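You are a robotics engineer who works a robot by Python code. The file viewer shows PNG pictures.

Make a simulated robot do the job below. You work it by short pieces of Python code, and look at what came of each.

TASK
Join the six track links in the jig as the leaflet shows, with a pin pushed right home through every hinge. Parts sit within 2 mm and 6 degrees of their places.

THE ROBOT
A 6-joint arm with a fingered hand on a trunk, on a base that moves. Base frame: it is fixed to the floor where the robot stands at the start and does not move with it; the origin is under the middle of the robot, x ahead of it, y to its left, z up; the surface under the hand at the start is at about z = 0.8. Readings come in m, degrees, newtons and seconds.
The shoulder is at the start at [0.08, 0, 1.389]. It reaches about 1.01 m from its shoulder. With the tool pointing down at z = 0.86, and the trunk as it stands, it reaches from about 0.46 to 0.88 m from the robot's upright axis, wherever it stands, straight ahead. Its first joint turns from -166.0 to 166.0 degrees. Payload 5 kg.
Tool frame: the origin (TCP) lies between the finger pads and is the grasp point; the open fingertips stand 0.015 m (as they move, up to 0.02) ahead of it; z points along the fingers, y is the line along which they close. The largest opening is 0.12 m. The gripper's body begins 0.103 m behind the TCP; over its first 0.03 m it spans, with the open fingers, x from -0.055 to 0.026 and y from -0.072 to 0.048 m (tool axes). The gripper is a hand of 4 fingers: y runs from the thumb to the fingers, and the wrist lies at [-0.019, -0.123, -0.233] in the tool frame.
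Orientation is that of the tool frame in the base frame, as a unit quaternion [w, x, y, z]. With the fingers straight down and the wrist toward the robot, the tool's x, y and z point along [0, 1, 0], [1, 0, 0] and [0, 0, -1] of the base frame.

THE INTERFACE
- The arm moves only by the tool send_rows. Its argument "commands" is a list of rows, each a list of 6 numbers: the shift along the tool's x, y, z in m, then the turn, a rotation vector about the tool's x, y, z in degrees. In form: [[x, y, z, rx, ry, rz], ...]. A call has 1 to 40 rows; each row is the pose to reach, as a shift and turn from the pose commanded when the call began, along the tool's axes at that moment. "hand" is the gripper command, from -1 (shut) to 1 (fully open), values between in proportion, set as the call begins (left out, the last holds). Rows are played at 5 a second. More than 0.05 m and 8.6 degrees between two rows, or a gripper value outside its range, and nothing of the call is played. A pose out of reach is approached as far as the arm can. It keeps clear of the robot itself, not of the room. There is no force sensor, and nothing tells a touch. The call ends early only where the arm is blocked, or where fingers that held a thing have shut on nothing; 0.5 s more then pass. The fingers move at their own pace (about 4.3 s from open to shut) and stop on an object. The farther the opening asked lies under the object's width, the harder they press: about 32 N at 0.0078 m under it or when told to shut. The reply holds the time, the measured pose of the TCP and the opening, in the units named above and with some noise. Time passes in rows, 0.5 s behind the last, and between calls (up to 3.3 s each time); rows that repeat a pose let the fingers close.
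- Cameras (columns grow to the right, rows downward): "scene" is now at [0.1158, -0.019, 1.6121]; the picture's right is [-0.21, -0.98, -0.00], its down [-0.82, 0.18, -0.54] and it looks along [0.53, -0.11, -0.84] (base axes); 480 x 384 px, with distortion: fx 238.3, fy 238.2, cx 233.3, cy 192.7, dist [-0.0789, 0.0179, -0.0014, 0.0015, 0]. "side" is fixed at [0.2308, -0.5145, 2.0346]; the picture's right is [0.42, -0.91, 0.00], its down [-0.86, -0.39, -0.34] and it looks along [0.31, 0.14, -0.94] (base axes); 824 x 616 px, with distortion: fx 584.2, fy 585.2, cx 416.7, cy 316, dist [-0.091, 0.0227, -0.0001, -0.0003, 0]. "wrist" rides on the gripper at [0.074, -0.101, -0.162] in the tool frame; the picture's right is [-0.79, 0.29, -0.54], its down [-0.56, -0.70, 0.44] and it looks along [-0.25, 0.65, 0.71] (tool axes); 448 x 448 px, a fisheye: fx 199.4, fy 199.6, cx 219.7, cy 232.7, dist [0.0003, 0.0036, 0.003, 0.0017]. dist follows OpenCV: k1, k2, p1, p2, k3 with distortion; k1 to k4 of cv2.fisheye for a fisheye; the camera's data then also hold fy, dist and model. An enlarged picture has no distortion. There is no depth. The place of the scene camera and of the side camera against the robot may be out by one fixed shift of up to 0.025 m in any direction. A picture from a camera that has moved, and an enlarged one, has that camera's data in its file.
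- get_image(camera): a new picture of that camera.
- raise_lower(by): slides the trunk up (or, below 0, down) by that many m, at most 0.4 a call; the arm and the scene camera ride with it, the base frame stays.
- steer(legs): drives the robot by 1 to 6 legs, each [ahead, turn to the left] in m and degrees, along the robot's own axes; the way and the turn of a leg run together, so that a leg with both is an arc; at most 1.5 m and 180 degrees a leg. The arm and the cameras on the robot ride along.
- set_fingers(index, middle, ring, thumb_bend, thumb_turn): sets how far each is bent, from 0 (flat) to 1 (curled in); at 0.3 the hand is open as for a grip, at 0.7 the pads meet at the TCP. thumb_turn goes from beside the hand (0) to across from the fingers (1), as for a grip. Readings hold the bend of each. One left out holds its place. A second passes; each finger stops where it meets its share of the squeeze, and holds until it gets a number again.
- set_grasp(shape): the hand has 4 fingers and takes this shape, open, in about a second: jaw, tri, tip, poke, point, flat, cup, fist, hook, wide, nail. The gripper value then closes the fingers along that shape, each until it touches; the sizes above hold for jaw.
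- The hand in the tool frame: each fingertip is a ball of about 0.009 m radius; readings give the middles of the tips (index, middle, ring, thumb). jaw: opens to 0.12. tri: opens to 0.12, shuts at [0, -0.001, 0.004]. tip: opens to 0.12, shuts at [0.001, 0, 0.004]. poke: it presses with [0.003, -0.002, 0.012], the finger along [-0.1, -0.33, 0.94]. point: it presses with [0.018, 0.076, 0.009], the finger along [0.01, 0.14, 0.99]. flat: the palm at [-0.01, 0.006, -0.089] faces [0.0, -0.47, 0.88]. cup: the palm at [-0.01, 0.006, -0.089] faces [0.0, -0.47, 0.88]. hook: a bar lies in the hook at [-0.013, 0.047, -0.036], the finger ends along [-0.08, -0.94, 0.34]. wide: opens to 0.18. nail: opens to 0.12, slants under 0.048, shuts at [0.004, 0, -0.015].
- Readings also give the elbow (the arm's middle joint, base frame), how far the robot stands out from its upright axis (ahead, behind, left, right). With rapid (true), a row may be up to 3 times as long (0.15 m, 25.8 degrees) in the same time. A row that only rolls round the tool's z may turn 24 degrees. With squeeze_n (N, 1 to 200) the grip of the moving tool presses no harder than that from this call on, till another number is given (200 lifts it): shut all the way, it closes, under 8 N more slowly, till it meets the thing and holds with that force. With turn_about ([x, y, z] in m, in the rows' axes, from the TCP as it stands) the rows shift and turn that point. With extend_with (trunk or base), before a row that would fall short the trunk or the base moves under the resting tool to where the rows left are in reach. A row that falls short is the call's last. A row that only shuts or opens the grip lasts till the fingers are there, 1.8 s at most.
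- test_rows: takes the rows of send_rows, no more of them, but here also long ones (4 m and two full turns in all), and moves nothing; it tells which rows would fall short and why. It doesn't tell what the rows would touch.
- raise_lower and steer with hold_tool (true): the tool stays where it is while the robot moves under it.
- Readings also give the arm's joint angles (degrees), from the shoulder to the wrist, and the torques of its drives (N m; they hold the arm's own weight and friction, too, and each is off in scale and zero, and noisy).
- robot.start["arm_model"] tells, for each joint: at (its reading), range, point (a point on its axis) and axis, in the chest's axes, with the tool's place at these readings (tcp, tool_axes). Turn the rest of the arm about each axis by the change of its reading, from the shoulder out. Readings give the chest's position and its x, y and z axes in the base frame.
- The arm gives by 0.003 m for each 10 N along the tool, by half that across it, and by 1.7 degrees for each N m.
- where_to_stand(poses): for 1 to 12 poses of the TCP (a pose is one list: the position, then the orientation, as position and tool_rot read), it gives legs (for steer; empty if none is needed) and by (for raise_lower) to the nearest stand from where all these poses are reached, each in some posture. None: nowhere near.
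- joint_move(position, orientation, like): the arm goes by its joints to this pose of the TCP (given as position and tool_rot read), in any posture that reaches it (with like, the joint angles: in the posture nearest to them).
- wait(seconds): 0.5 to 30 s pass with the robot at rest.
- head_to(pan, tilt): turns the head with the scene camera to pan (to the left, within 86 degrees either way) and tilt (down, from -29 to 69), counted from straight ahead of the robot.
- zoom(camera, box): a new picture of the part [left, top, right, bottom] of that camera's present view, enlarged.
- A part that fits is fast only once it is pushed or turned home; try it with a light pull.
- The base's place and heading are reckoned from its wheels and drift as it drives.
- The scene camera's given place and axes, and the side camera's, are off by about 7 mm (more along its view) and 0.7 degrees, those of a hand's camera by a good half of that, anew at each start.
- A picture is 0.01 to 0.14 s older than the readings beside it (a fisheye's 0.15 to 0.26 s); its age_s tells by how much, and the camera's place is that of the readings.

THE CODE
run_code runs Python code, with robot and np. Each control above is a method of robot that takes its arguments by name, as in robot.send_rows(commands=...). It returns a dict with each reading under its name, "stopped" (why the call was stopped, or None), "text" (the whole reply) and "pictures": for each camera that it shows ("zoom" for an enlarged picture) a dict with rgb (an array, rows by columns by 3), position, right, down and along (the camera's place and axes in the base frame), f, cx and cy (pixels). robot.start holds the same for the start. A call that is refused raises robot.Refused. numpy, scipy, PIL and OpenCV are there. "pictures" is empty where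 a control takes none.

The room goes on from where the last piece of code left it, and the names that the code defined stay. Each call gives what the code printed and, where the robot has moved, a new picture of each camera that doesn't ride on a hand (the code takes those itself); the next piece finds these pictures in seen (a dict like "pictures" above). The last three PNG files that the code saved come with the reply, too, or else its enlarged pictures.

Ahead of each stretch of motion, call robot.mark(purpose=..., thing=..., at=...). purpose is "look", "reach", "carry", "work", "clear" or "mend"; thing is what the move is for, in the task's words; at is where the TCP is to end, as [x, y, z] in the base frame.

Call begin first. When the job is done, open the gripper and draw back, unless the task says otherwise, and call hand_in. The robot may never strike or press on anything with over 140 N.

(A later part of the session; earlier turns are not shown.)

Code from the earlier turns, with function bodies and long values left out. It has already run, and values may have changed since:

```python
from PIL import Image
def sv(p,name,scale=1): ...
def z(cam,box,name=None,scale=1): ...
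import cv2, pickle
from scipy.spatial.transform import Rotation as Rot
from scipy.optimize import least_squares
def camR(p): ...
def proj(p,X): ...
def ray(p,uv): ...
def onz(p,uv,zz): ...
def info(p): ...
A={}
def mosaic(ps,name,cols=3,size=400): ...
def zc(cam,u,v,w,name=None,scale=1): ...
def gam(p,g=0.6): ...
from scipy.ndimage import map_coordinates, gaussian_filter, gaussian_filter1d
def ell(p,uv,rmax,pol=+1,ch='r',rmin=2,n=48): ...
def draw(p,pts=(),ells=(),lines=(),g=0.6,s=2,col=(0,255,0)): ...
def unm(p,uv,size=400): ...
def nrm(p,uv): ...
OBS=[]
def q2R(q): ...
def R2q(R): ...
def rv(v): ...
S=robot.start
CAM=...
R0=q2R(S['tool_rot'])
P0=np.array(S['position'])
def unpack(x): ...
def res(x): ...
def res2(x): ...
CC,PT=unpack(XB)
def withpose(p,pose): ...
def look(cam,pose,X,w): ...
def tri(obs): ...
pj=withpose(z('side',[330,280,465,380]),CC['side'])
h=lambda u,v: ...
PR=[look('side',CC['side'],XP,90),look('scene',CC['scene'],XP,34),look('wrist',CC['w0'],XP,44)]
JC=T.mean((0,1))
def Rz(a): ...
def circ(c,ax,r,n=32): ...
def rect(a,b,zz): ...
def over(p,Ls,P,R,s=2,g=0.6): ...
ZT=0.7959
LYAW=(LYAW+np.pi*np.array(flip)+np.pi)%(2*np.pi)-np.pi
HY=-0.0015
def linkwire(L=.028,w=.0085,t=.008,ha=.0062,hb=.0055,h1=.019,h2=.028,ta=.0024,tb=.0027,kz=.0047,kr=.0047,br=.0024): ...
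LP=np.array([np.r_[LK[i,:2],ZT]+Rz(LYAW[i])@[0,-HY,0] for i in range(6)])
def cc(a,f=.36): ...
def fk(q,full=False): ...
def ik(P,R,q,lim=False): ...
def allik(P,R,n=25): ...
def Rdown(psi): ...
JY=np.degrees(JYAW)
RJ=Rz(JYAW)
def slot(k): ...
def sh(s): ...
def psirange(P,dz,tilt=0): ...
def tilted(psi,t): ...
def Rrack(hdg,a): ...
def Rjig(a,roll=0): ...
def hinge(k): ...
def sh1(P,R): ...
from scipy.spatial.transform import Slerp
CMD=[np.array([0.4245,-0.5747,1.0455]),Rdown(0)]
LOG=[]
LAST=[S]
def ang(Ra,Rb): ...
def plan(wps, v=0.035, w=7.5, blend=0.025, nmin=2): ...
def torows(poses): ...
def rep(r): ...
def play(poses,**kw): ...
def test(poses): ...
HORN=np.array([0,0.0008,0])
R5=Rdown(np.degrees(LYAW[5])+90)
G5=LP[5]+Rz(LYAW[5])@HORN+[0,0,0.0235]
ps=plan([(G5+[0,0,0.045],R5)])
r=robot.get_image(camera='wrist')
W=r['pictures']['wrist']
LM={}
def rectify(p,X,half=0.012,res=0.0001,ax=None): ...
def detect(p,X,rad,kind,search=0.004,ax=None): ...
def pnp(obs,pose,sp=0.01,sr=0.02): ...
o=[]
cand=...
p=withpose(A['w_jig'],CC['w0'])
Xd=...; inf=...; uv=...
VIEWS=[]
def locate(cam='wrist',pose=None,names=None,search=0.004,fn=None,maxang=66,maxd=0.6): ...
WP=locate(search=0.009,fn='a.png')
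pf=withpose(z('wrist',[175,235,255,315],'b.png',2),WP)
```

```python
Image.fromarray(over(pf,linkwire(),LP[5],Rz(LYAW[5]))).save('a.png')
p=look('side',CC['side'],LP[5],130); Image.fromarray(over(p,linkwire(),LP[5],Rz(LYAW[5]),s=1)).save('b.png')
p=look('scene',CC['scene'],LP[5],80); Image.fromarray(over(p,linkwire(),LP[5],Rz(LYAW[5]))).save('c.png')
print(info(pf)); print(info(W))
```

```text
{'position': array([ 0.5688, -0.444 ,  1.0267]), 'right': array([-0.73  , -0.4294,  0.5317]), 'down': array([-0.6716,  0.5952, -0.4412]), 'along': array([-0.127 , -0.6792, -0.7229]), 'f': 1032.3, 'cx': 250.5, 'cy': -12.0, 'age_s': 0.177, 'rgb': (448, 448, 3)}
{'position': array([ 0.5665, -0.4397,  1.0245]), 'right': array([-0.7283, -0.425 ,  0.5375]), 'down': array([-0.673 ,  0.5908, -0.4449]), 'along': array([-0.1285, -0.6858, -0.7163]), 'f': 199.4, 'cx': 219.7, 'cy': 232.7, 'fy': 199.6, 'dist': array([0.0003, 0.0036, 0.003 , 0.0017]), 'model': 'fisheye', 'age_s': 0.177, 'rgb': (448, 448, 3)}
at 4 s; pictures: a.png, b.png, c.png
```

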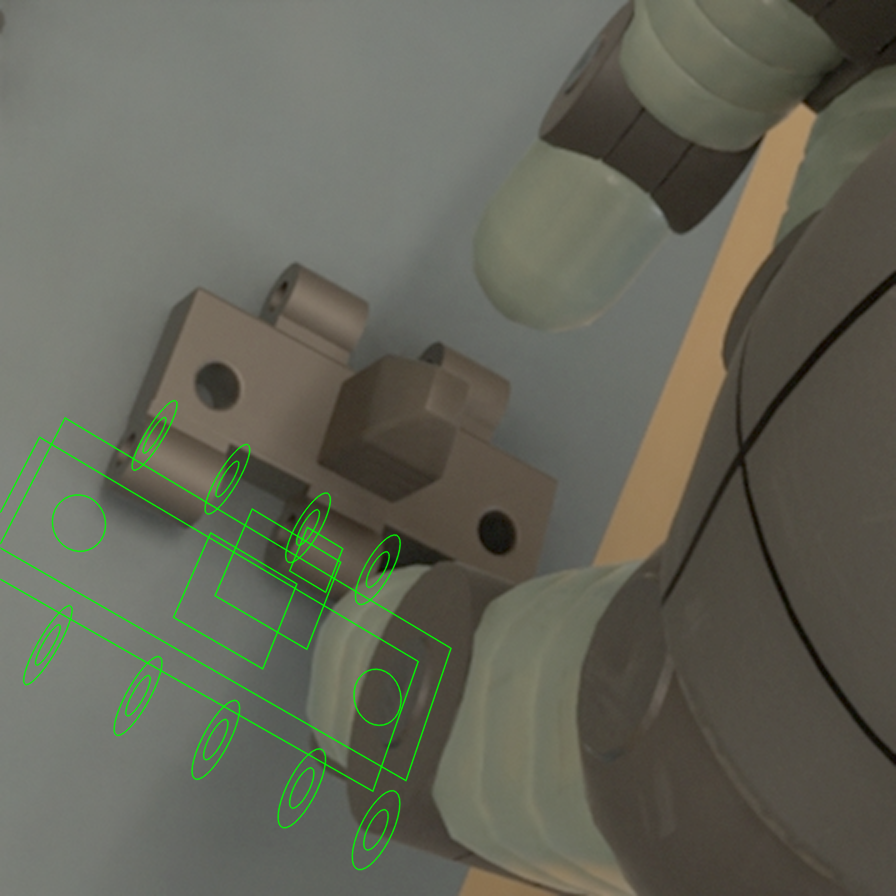

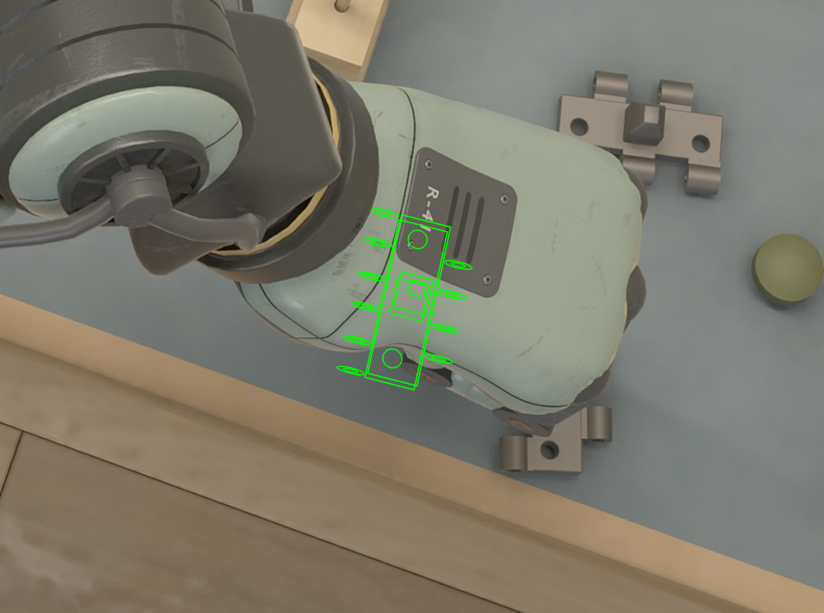

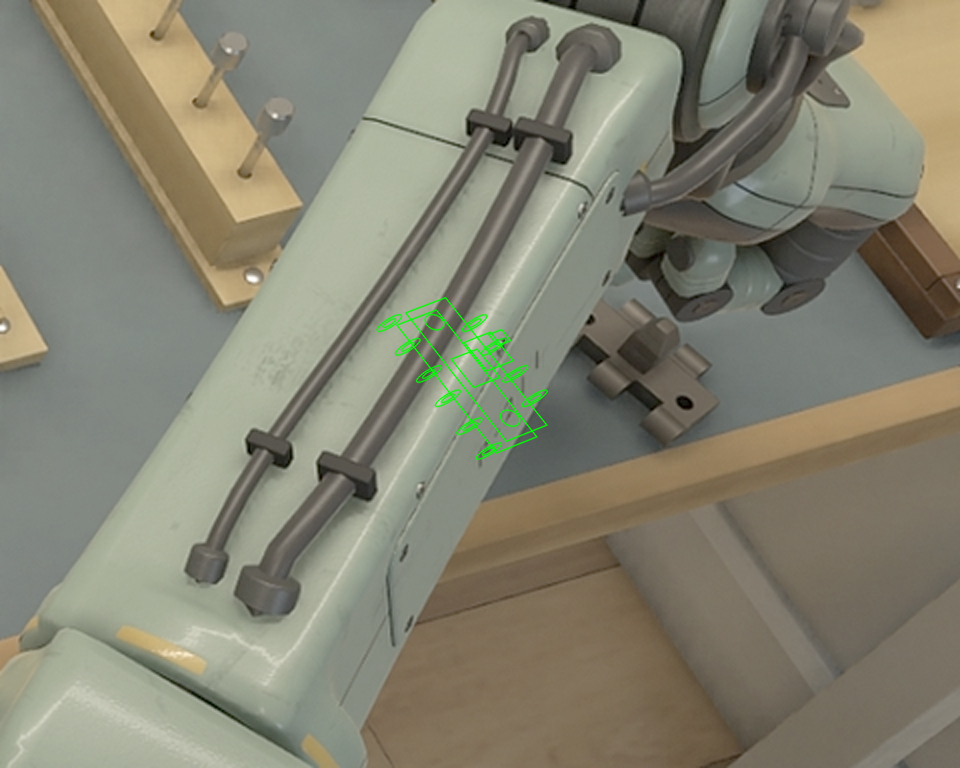

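```python
def diffside(name='c.png',ref=None):
    a=robot.get_image(camera='side')['pictures']['side']['rgb'].astype(float); b=(S['pictures']['side']['rgb'] if ref is None else ref).astype(float)
    d=np.abs(gaussian_filter(a-b,(1,1,0))).max(2); im=a.copy(); im[d>16]=im[d>16]*0.5+[127,0,0]; Image.fromarray(im.astype('uint8')).save(name)
diffside()
ps_=look('side',CC['side'],LP[5],130); X1=onz(ps_,(549,449),0.8039); ps2=look('side',CC['side'],X1,50)
ok,uv,X1,im,inf=detect(ps2,X1,0.0032,'hole'); print(ok,X1,inf)
Xa=onz(pf,h(217,385),0.8039); Xb=onz(pf,h(497,532),0.8039)
r0=detect(pf,Xa,0.0032,'hole'); r1=detect(pf,Xb,0.0032,'hole'); print(r0[2],r0[4],r1[2],r1[4],np.linalg.norm(r0[2]-r1[2]))
# pin tops from the side camera
o=[]; PIN=[]
for i in range(5):
    X=np.array([0.5903+0.0319*i,-0.4911+0.00256*i,0.8663]); p=look('side',CC['side'],X,50)
    ok,uv,Xd,im,inf=detect(p,X,0.004,'top'); print(i,ok,Xd,inf); o.append(im); PIN.append(Xd); LM['P%d'%i]=(Xd,0.004,'top')
mosaic(o,'b.png',5,200)
del LM['L5_0']; LM['L5_1']=(X1,0.0032,'hole')
VIEWS.pop(); WP=locate(pose=WP,fn='a.png'); pf=withpose(pf,WP)
r0=detect(pf,Xa,0.0032,'hole'); r1=detect(pf,Xb,0.0032,'hole'); print(r0[2],r0[4],r1[2],r1[4],np.linalg.norm(r0[2]-r1[2]))
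```

```text
True [ 0.4844 -0.6128  0.8039] (array([6.3 , 6.52]), 0.18)
[ 0.5285 -0.5705  0.8039] (array([6.07, 6.18]), 0.18) [ 0.4879 -0.5809  0.8039] (array([5.76, 5.87]), 0.21) 0.04194604100272403
0 True [ 0.5916 -0.4914  0.8663] (array([7.99, 8.03]), 0.16)
1 True [ 0.6211 -0.4881  0.8663] (array([8.02, 8.09]), 0.16)
2 True [ 0.6539 -0.4871  0.8663] (array([8.05, 8.07]), 0.17)
3 False [ 0.6868 -0.4834  0.8663] (array([8.02, 9.56]), 1.37)
4 False [ 0.7186 -0.4807  0.8663] (array([8.  , 9.62]), 1.41)
locate {'L4_0': 0.06, 'sj2': 0.17, 'sj3': 0.05, 'sr': 0.49, 'P0': 0.04, 'P1': 0.05} sd [0.35 0.24 0.18 0.06 0.1  0.05]
 cam in cmd tool [ 0.0753 -0.0976 -0.1618] vs nominal [ 2.6065 -2.7848  1.6837] [ 0.1843 -0.088  -0.0401]
[ 0.5285 -0.5705  0.8039] (array([6.1 , 6.22]), 0.16) [ 0.4878 -0.5809  0.8039] (array([5.77, 5.89]), 0.18) 0.04207339446828358
at 4 s; pictures: c.png, b.png, a.png
```

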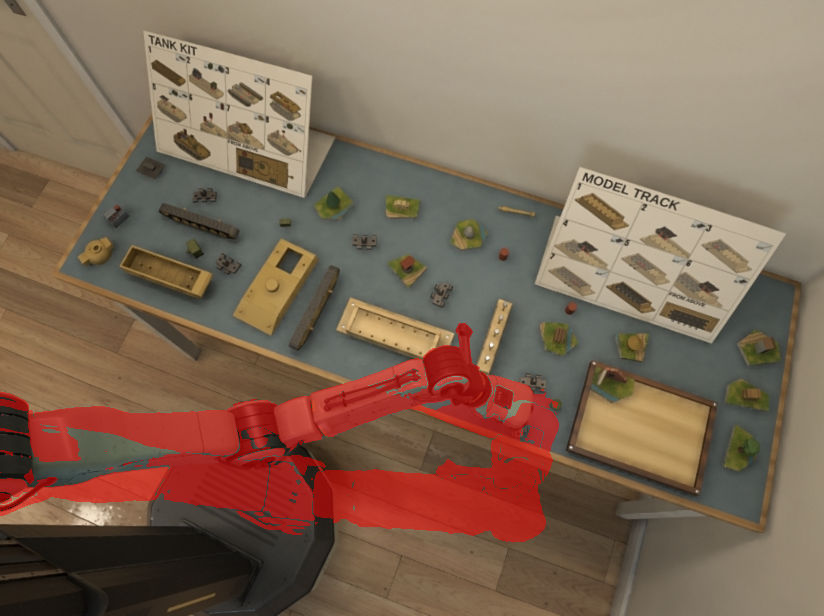

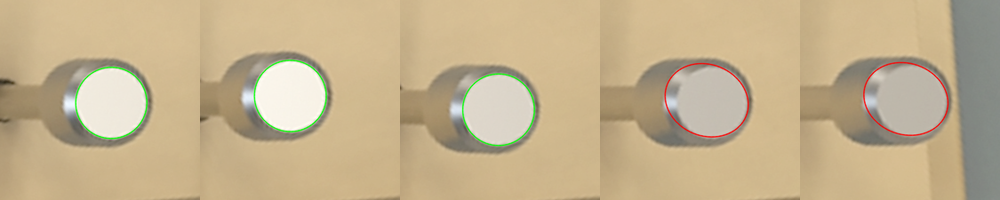

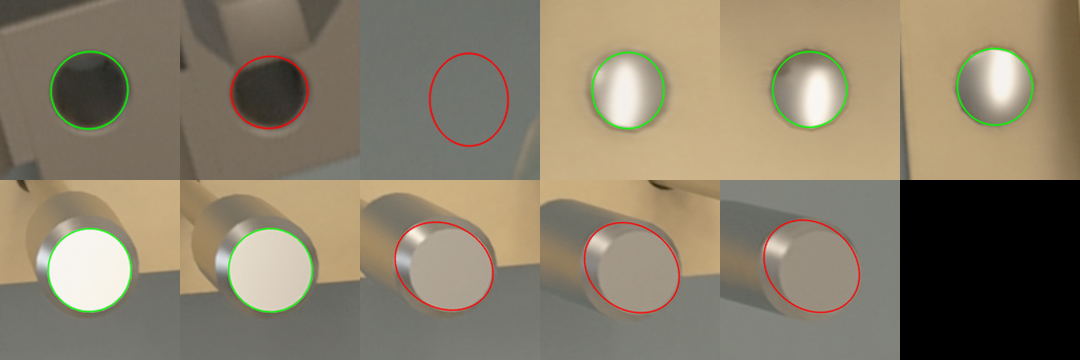

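```python
del LM['L5_1']
r=robot.wait(seconds=0.6); LAST[0]=r; rep(r)
WP=locate(pose=WP)
pf=look('wrist',WP,np.array([0.505,-0.615,0.81]),80); sv(pf,'a.png',2)
ps_=look('side',CC['side'],np.array([0.505,-0.615,0.81]),100); sv(ps_,'b.png')
```

```text
t 4.8 stopped None pos [0.5122, -0.5517, 0.8648] d(mm) [0.1 0.1 0.4] drot [ 0.12 -0.1   0.12] gap 0.0303
  q [48.1, 31.3, 0.0, 71.3, -19.3, -70.9, 32.9] tq [-0.83, 24.99, 2.57, 11.96, -0.54, 1.3, 0.32] chest [0.0007, 0.0005, 1.3891] 
  tips [[0.0, 0.0239, 0.0048], [-0.0109, -0.0036, -0.0553], [-0.0337, -0.0077, -0.0651], [0.0003, -0.0256, 0.0043]]
locate {'L4_0': 0.07, 'L4_1': 0.06, 'sj2': 0.18, 'sj3': 0.04, 'sr': 0.52, 'P0': 0.03, 'P1': 0.05} sd [0.33 0.19 0.18 0.05 0.09 0.04]
 cam in cmd tool [ 0.0753 -0.0976 -0.1617] vs nominal [ 2.7357 -2.848   1.4917] [ 0.2157 -0.0944  0.0182]
at 5 s; pictures: scene, side, a.png, b.png
```

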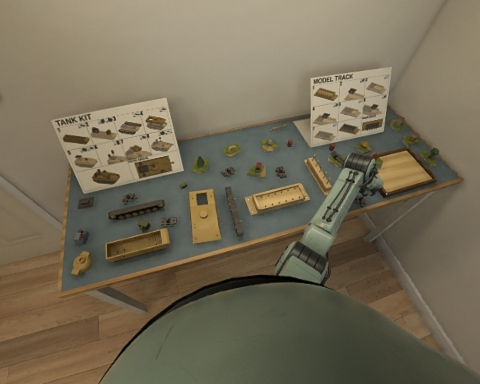

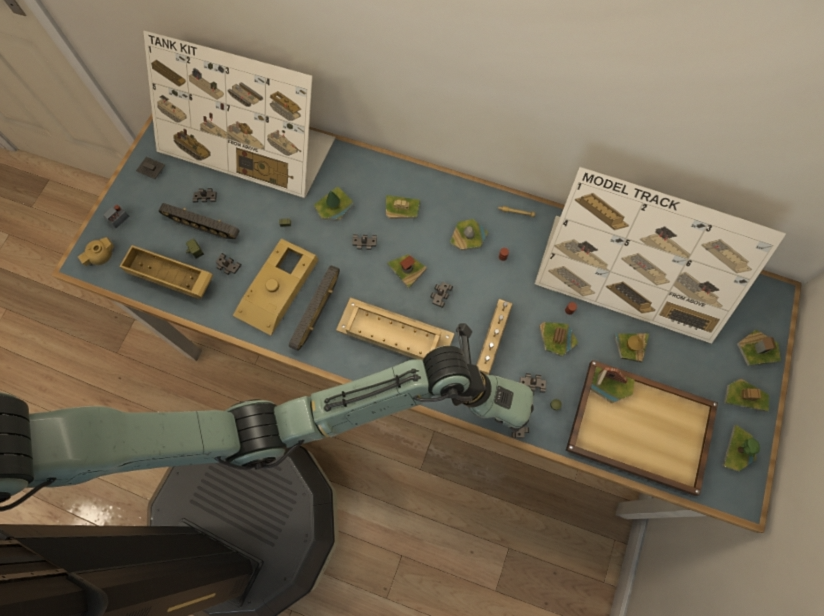

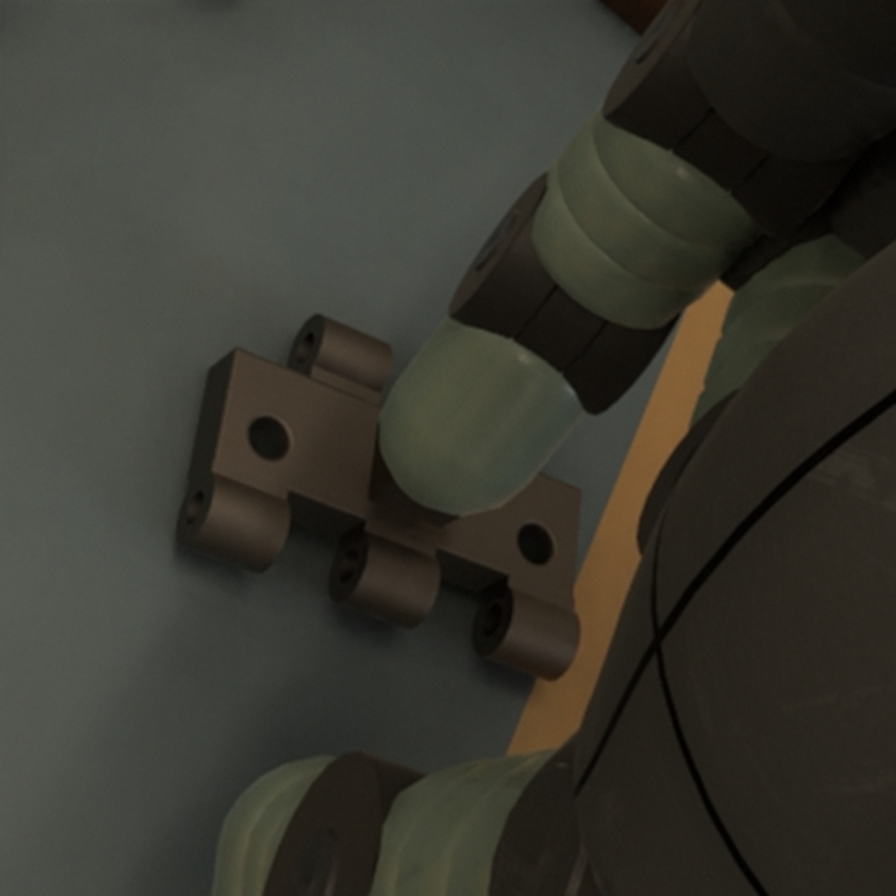

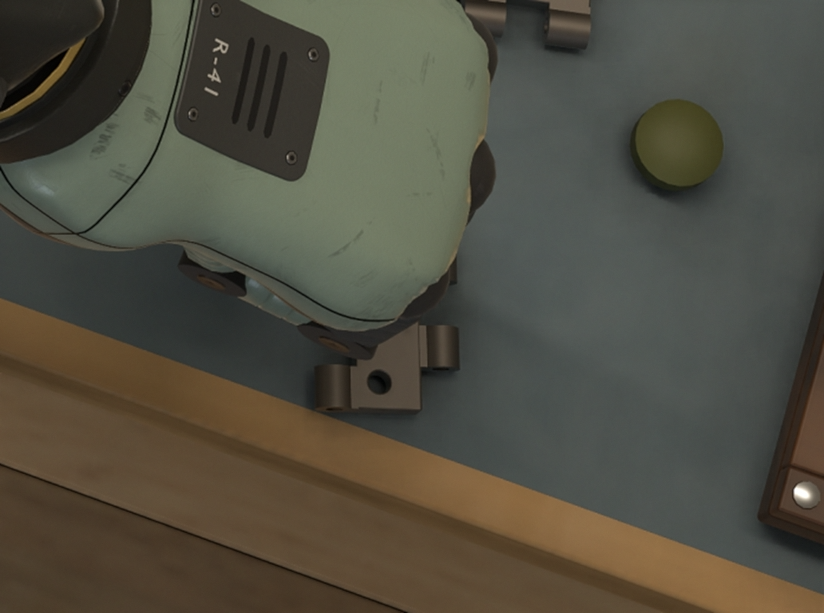

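```python
Xa=onz(pf,h(269,438),0.8039); Xb=onz(pf,h(535,543),0.8039)
r0=detect(pf,Xa,0.0032,'hole'); r1=detect(pf,Xb,0.0032,'hole'); print(r0[2],r0[4],r1[2],r1[4],np.linalg.norm(r0[2]-r1[2]))
r2=detect(ps_,r1[2],0.0032,'hole'); print('side',r2[2])
def setlink(i,Xm,Xp):
    LYAW[i]=np.arctan2(*(Xp-Xm)[1::-1]); LP[i]=np.r_[((Xm+Xp)/2)[:2],ZT]+Rz(LYAW[i])@[0,-HY,0]; print('link',i,LP[i],np.degrees(LYAW[i]))
setlink(5,r0[2],r1[2]); LM['L5_0']=(r0[2],0.0032,'hole'); LM['L5_1']=(r1[2],0.0032,'hole')
HE=[np.array([0.074,-0.101,-0.162]),np.mean([v['cmd'][1].T@v['nom'][1] for v in VIEWS[:1]],0)]
pt=withpose(z('wrist',[190,235,260,305]),HE)
def sph(p,C,r):
    d=C-p['position']; D=np.linalg.norm(d); return circ(C-d/D*r*r/D,d/D,r*np.sqrt(1-(r/D)**2),48)
tp=np.array(LAST[0]['fingertips'])
Image.fromarray(draw(pt,lines=[proj(pt,sph(pt,tp[i],0.0096)) for i in(0,3)],s=3,g=0.5)).save('a.png')
for v in VIEWS:
    print(v['cmd'][1].T@(v['pose'][0]-v['cmd'][0]),np.degrees(Rot.from_matrix(v['cmd'][1].T@v['pose'][1]@HE[1].T).as_rotvec()), v['cmd'][1].T@(v['nom'][0]-v['cmd'][0]),np.degrees(Rot.from_matrix(v['cmd'][1].T@v['nom'][1]@HE[1].T).as_rotvec()))
```

```text
[ 0.523  -0.5991  0.8039] (array([5.98, 6.01]), 0.16) [ 0.4842 -0.6153  0.8039] (array([5.75, 5.93]), 0.24) 0.042029713217927624
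side [ 0.4843 -0.6152  0.8039]
link 5 [ 0.5041 -0.6086  0.7959] -157.35956067540602
[ 0.0729 -0.1025 -0.1615] [ 0.1742  0.3041 -0.1203] [ 0.0745 -0.102  -0.1611] [0. 0. 0.]
[ 0.0753 -0.0976 -0.1618] [ 0.1895  0.4384 -0.1235] [ 0.0732 -0.1008 -0.1601] [ 0.0237  0.3192 -0.1641]
[ 0.0753 -0.0976 -0.1617] [ 0.2053  0.4494 -0.2226] [ 0.0731 -0.1009 -0.1602] [ 0.0097  0.3182 -0.205 ]
at 5 s; pictures: a.png
```

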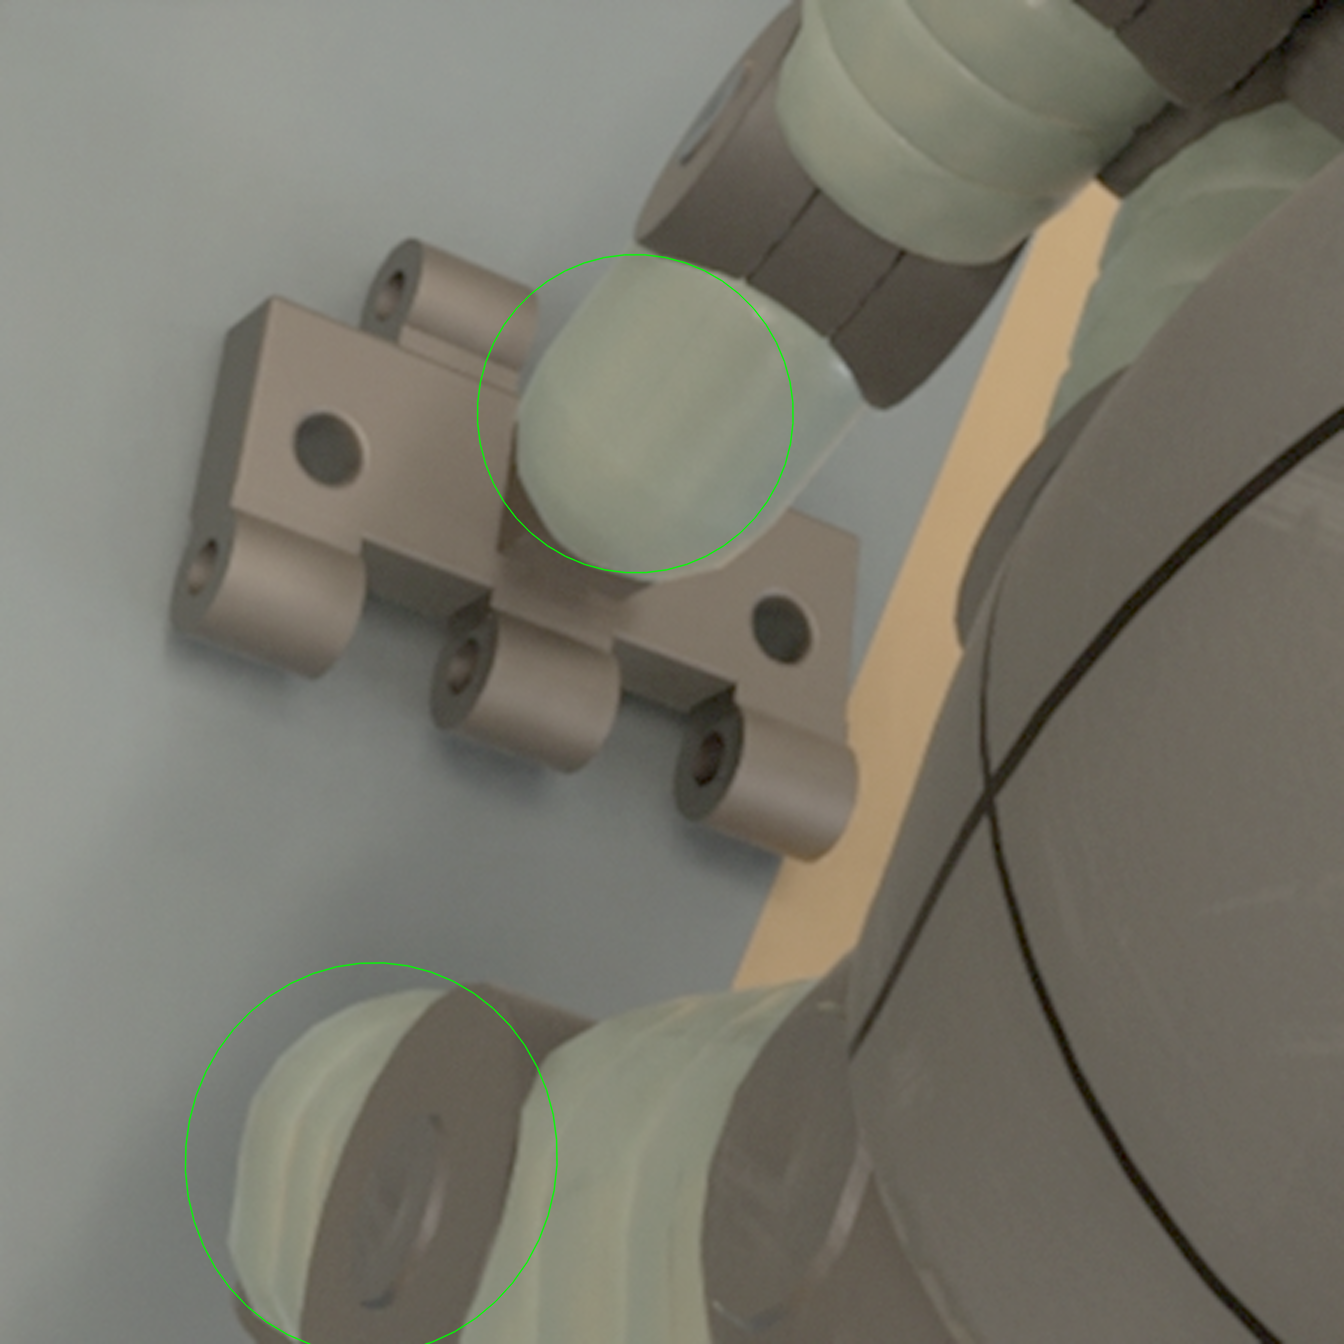

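```python
t3=lambda u,v:((u+.5)/3-.5,(v+.5)/3-.5)
SIL=[(tp[0],0,nrm(pt,t3(*q))) for q in [(519,410),(517,465),(545,530),(590,568),(645,582),(715,570)]]+[(tp[3],1,nrm(pt,t3(*q))) for q in [(229,1240),(247,1110),(285,1050),(330,1015),(400,991)]]
HE0=(HE[0].copy(),HE[1].copy()); PIV=np.array([0.56,-0.3,0.85])
def calib(verbose=True):
    global HE,VB
    def f(x):
        hp=HE0[0]+x[:3]; hr=rv(x[3:6])@HE0[1]; Rb=rv(x[9:12]); r=[]
        for v in VIEWS:
            Rt=v['pose'][1]@hr.T; Pt=v['pose'][0]-Rt@hp
            r+=list((PIV+Rb@(Pt-PIV)+x[6:9]-v['cmd'][0])/0.0005)+list(Rot.from_matrix(Rb@Rt@v['cmd'][1].T).as_rotvec()/0.003)
        for C,k,xy in SIL:
            d=hr@np.r_[xy,1]; d/=np.linalg.norm(d); r.append((np.linalg.norm(np.cross(d,C-hp))-x[12+k])/0.0003)
        return np.r_[r,x[:3]/0.003,x[3:6]/0.006,x[6:9]/0.01,x[9:12]/[0.001,0.001,0.01],(x[12:14]-[0.009,0.0100])/0.0004]
    s=least_squares(f,np.r_[np.zeros(12),0.009,0.01],x_scale=1e-3); x=s.x
    HE=[HE0[0]+x[:3],rv(x[3:6])@HE0[1]]; VB=(x[6:9].copy(),rv(x[9:12]))
    sd=np.sqrt(np.diag(np.linalg.inv(s.jac.T@s.jac))); k=np.array([1e3]*3+[57.3]*3+[1e3]*3+[57.3]*3+[1e3]*2)
    if verbose: print('x',np.round(x*k,2)); print('sd',np.round(sd*k,2)); print(np.round(s.fun[:6*len(VIEWS)].reshape(-1,6)*[.5,.5,.5,.172,.172,.172],2)[-12:]); print(np.round(s.fun[6*len(VIEWS):-14]*.3,2))
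def toB(P,R): return PIV+VB[1]@(P-PIV)+VB[0],VB[1]@R
def toV(P,R): return PIV+VB[1].T@(P-VB[0]-PIV),VB[1].T@R
def toolV(pose):
    Rt=pose[1]@HE[1].T; return pose[0]-Rt@HE[0],Rt
def camV(P,R): return P+R@HE[0],R@HE[1]
del VIEWS[1]
calib()
print(toolV(WP)[0])
for t in (0,-10,10,20): print(t,[(dz,psirange(LP[5]+[0,0,.022],dz,t)) for dz in (0.05,0,-0.05,-0.1,-0.15)])
for t in (0,-10): 
  for hh in (0.022,0.05,0.08): print(t,hh,[(dz,psirange(slot(0)+[0,0,hh],dz,t)) for dz in (0.12,0.1,0.07,0.05,0)])
```

```text
x [ 2.72 -0.58 -3.69  0.17  0.33  0.07  1.05  3.69  4.21  0.01  0.02 -0.18  8.73  9.4 ]
sd [0.67 0.64 0.88 0.12 0.12 0.24 1.25 0.64 0.97 0.05 0.05 0.25 0.2  0.22]
[[-0.44  0.48  0.03 -0.01  0.03  0.01]
 [ 0.44 -0.48 -0.04  0.07 -0.09  0.11]]
[ 0.2   0.17  0.08 -0.02 -0.26 -0.32  0.25 -0.32 -0.24 -0.16  0.13]
[ 0.5123 -0.5561  0.8602]
0 [(0.05, [-95, -30]), (0, [-110, -15]), (-0.05, [-125, -5]), (-0.1, [-135, 5]), (-0.15, [-140, 10])]
-10 [(0.05, [-75, -15]), (0, [-95, 5]), (-0.05, [-105, 15]), (-0.1, [-115, 25]), (-0.15, [-120, 30])]
10 [(0.05, [-115, -45]), (0, [-130, -30]), (-0.05, [-140, -20]), (-0.1, [-150, -10]), (-0.15, [-155, -5])]
20 [(0.05, [-130, -55]), (0, [-145, -45]), (-0.05, [-155, -35]), (-0.1, [-160, -25]), (-0.15, [-165, -20])]
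0 0.022 [(0.12, [-164, 96]), (0.1, [-174, 111]), (0.07, [-189, 141]), (0.05, [-139, 146]), (0, [-119, 81])]
0 0.05 [(0.12, [-179, 116]), (0.1, [-189, 136]), (0.07, [-134, 116]), (0.05, [-129, 96]), (0, [-114, 71])]
0 0.08 [(0.12, [-149, 146]), (0.1, [-134, 116]), (0.07, [-124, 86]), (0.05, [-119, 81]), (0, [-104, 66])]
-10 0.022 [(0.12, [-144, 116]), (0.1, [-154, 126]), (0.07, [-184, 136]), (0.05, [-129, 121]), (0, [-109, 91])]
-10 0.05 [(0.12, [-159, 131]), (0.1, [-179, 136]), (0.07, [-124, 111]), (0.05, [-119, 101]), (0, [-99, 81])]
-10 0.08 [(0.12, [-144, 141]), (0.1, [-124, 111]), (0.07, [-114, 96]), (0.05, [-109, 86]), (0, [-94, 76])]
at 5 s; pictures: none, as the robot has not moved
```

```python
def fl(P): return [round(float(a),4) for a in P]
def wp(P,R,v=None):
    b=toB(P,R); return b if v is None else (b[0],b[1],v)
UP=np.array([0,0,1.])
R5=Rdown(np.degrees(LYAW[5])+90); G5=LP[5]+Rz(LYAW[5])@HORN+[0,0,0.024]
robot.mark(purpose='reach',thing='track link 1',at=fl(toB(G5,R5)[0]))
ps=plan([wp(G5+UP*0.032,R5,0.025),wp(G5,R5,0.010)])
print([np.round((toV(*p)[0]-G5)*1000,1).tolist() for p in ps])
r=play(ps)
def here(**kw): 
    global WP
    WP=locate(pose=camV(*toV(*CMD)),**kw); Pt,Rt=toolV(WP); Pc,Rc=toV(*CMD)
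    print(' toolV',Pt,'err mm',np.round((Pt-Pc)*1000,2),'deg',np.round(np.degrees(Rot.from_matrix(Rt@Rc.T).as_rotvec()),2)); return Pt,Rt
Pt,Rt=here()
def handview(X,extra=(),ws=(80,50,70),names='abc',g=0.55):
    Pt,Rt=toolV(WP); tp=np.array(LAST[0]['fingertips']); out=[]
    for cam,pose,w,n in zip(['wrist','scene','side'],[WP,CC['scene'],CC['side']],ws,names):
        if not w: out.append(None); continue
        p=look(cam,pose,X,w); out.append(p)
        Ls=[proj(p,sph(p,Pt+Rt@tp[i],rr)) for i,rr in((0,0.0088),(3,0.0095))]+[proj(p,L) for L in extra]
        Image.fromarray(draw(p,lines=Ls,s=1 if cam=='side' else 2,g=g)).save(n+'.png')
    return out
def lw(P,R): return [P+L@R.T for L in linkwire()]
hv=handview(G5-UP*0.005,lw(LP[5],Rz(LYAW[5]))[5:7],ws=(80,50,0))
```

```text
[[6.7, 48.1, 39.5], [4.5, 32.7, 37.1], [1.7, 12.6, 33.0], [0.2, 1.7, 26.5], [0.0, -0.0, 17.7], [-0.0, 0.0, 8.6], [-0.0, 0.0, 2.3], [0.0, -0.0, 0.0]]
t 6.7 stopped None pos [0.5034, -0.6055, 0.8231] d(mm) [-1.1 -0.1 -1. ] drot [ 0.12 -0.11 -0.2 ] gap 0.0303
  q [54.3, 36.8, 0.0, 54.9, -9.6, -55.9, 16.2] tq [-1.3, 26.79, 2.27, 12.48, -0.21, 1.5, 0.32] chest [0.0007, 0.0005, 1.3891] 
  tips [[0.0, 0.0239, 0.0048], [-0.0109, -0.0036, -0.0553], [-0.0337, -0.0077, -0.0651], [0.0003, -0.0256, 0.0043]]
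locate {'L4_0': 0.01, 'L4_1': 0.01, 'sr': 0.03, 'L5_0': 0.02} sd [0.91 1.27 0.8  0.39 0.24 0.09]
 cam in cmd tool [ 0.0734 -0.0975 -0.1633] vs nominal [ 2.0382 -2.3008  2.7416] [ 0.5285 -0.2233  0.1703]
 toolV [ 0.5039 -0.6095  0.8208] err mm [-0.6  -0.2   0.88] deg [ 0.38 -0.13  0.02]
at 7 s; pictures: scene, side, a.png, b.png
```

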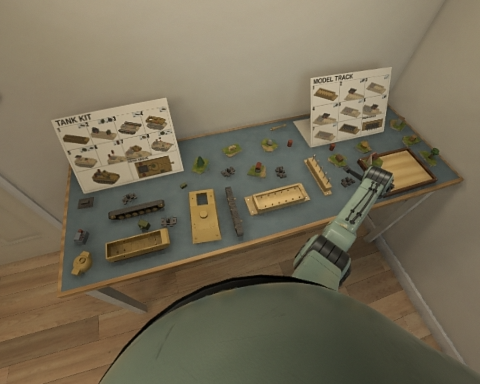

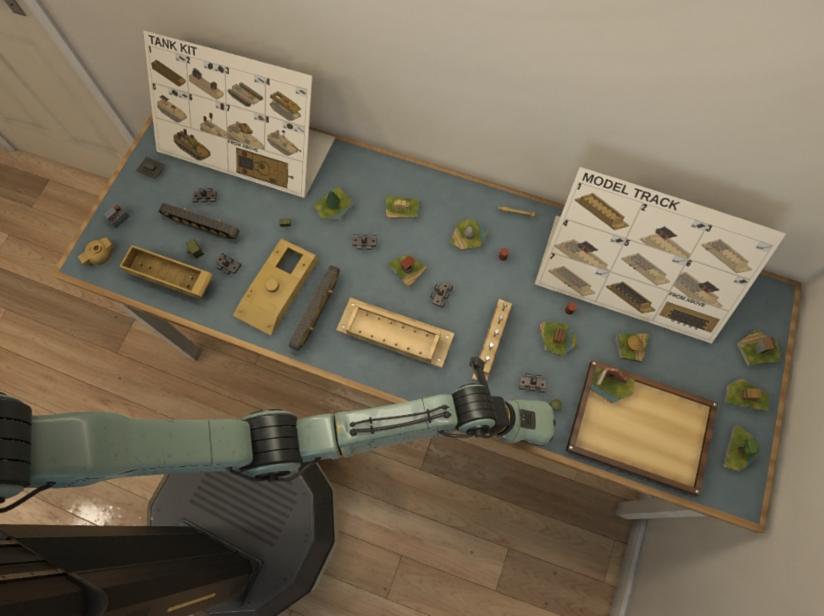

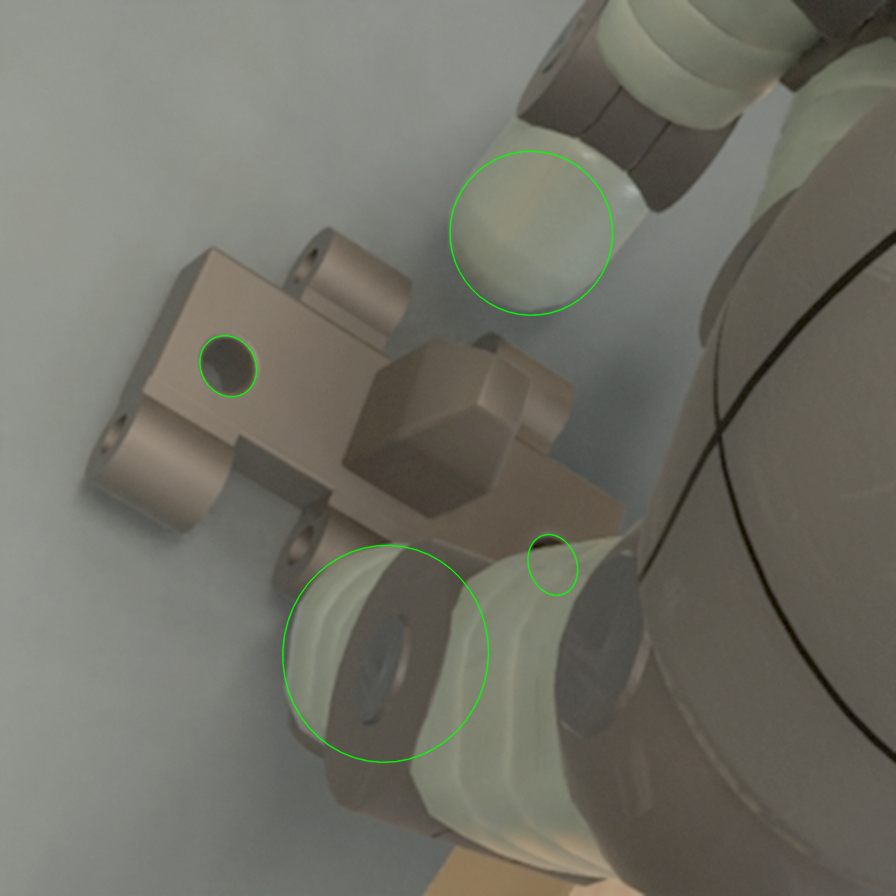

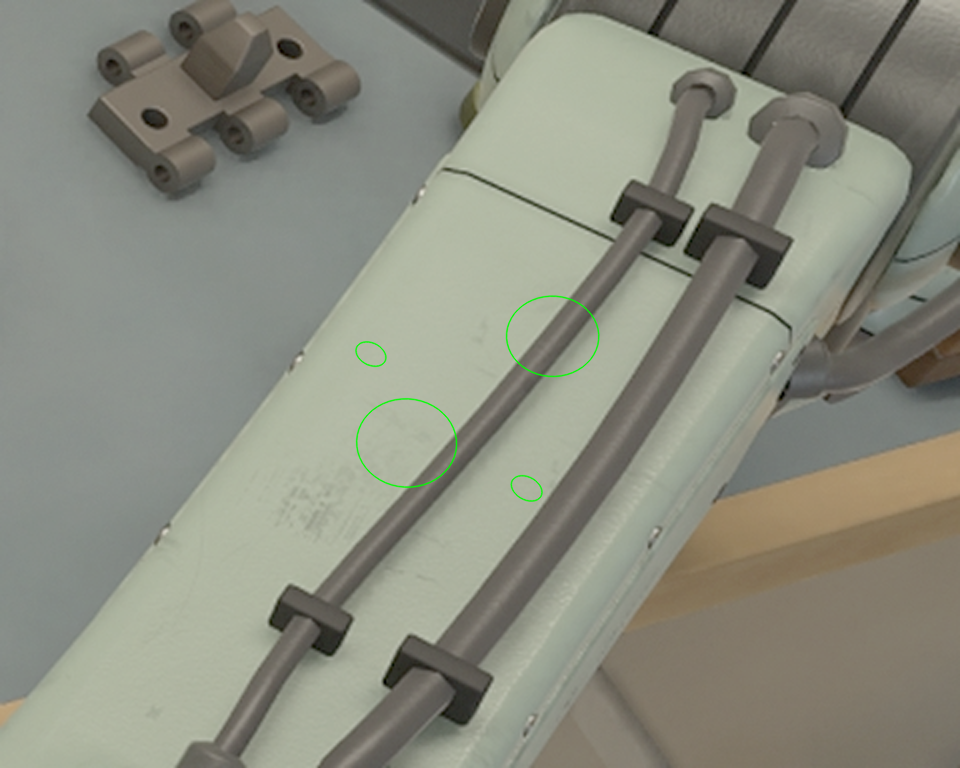

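```python
VIEWS.pop()
def hold(n=1): return [(CMD[0].copy(),CMD[1].copy()) for i in range(n)]
r=play(hold(),hand=-1,squeeze_n=14)
hv=handview(G5-UP*0.005,lw(LP[5],Rz(LYAW[5]))[5:7],ws=(70,0,0))
```

```text
t 8.4 stopped None pos [0.5033, -0.6053, 0.8232] d(mm) [-1.2  0.1 -0.9] drot [ 0.1  -0.   -0.08] gap 0.0083
  q [54.3, 36.7, 0.0, 54.9, -9.6, -55.9, 16.2] tq [-1.03, 27.5, 2.83, 11.96, -0.19, 1.52, 0.29] chest [0.0006, 0.0006, 1.3891] 
  tips [[0.0029, 0.0127, 0.0051], [-0.0101, -0.0051, -0.0616], [-0.0329, -0.0082, -0.0704], [-0.0005, -0.0132, 0.0029]]
at 8 s; pictures: scene, side, a.png
```

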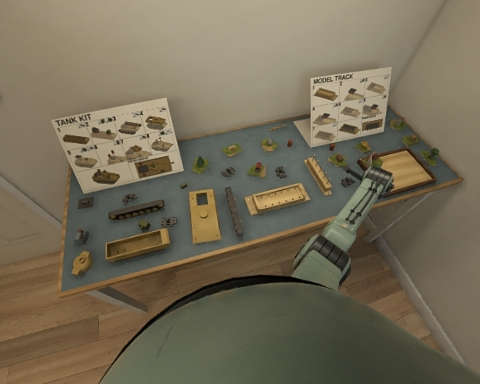

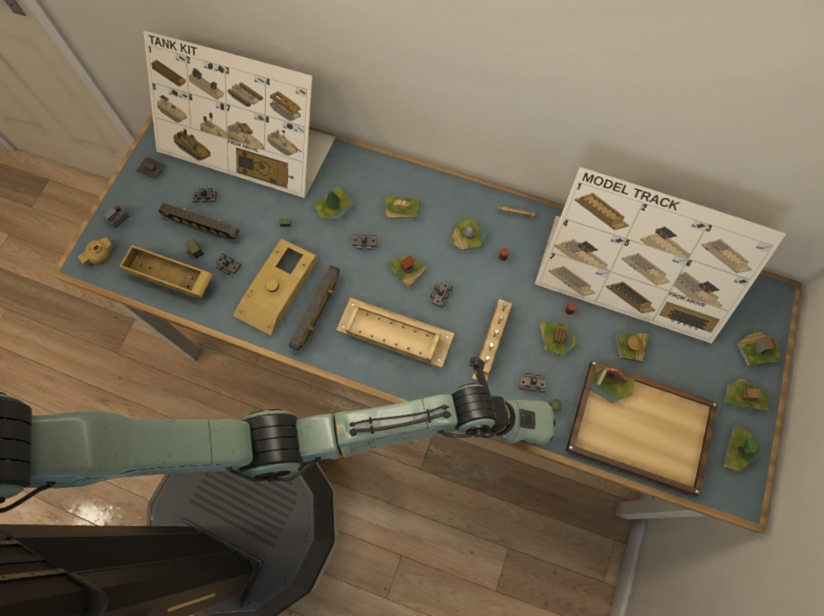

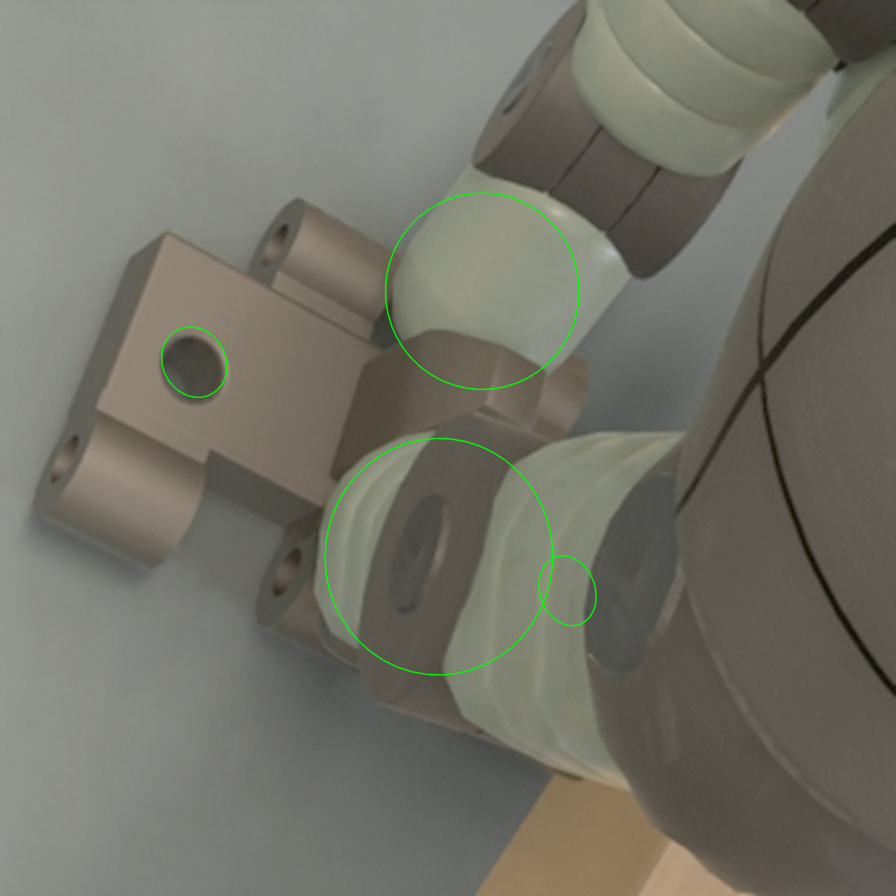

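```python
RP=Rdown(JY+90); GP=slot(0)+RJ@HORN+UP*0.024
robot.mark(purpose='carry',thing='track link 1',at=fl(toB(GP,RP)[0]))
A['grip5']=hv[0]
def trunk(by,hold_tool=False):
    z0=LAST[0]['chest position'][2]
    r=robot.raise_lower(by=by,hold_tool=True) if hold_tool else robot.raise_lower(by=by)
    if not hold_tool: CMD[0]=CMD[0]+UP*(r['chest position'][2]-z0)
    LAST[0]=r; rep(r); return r
r=trunk(0.08)
Pt,Rt=here()
hv=handview(Pt-UP*0.005,ws=(70,0,0))
```

```text
t 10.0 stopped None pos [0.5042, -0.6071, 0.9042] d(mm) [-0.3 -1.7  0.5] drot [ 0.01 -0.14 -0.08] gap 0.0078
  q [54.3, 36.8, 0.0, 54.8, -9.6, -55.9, 16.2] tq [-1.26, 27.33, 2.59, 12.34, -0.13, 1.43, 0.25] chest [-0.0005, -0.0008, 1.4687] 
  tips [[0.0029, 0.0127, 0.0051], [-0.011, -0.0031, -0.0693], [-0.0337, -0.0054, -0.0775], [-0.0005, -0.0132, 0.0029]]
locate {'L4_0': 0.02, 'L4_1': 0.04, 'sj3': 0.14, 'sr': 0.29, 'P0': 0.03, 'P1': 0.04} sd [0.51 0.3  0.22 0.07 0.12 0.05]
 cam in cmd tool [ 0.0748 -0.0979 -0.1618] vs nominal [ 2.2577 -2.2296  0.9252] [ 0.2965 -0.1357  0.0224]
 toolV [ 0.5042 -0.6092  0.8996] err mm [-0.21  0.04  0.08] deg [ 0.14  0.08 -0.1 ]
at 10 s; pictures: scene, side, a.png
```

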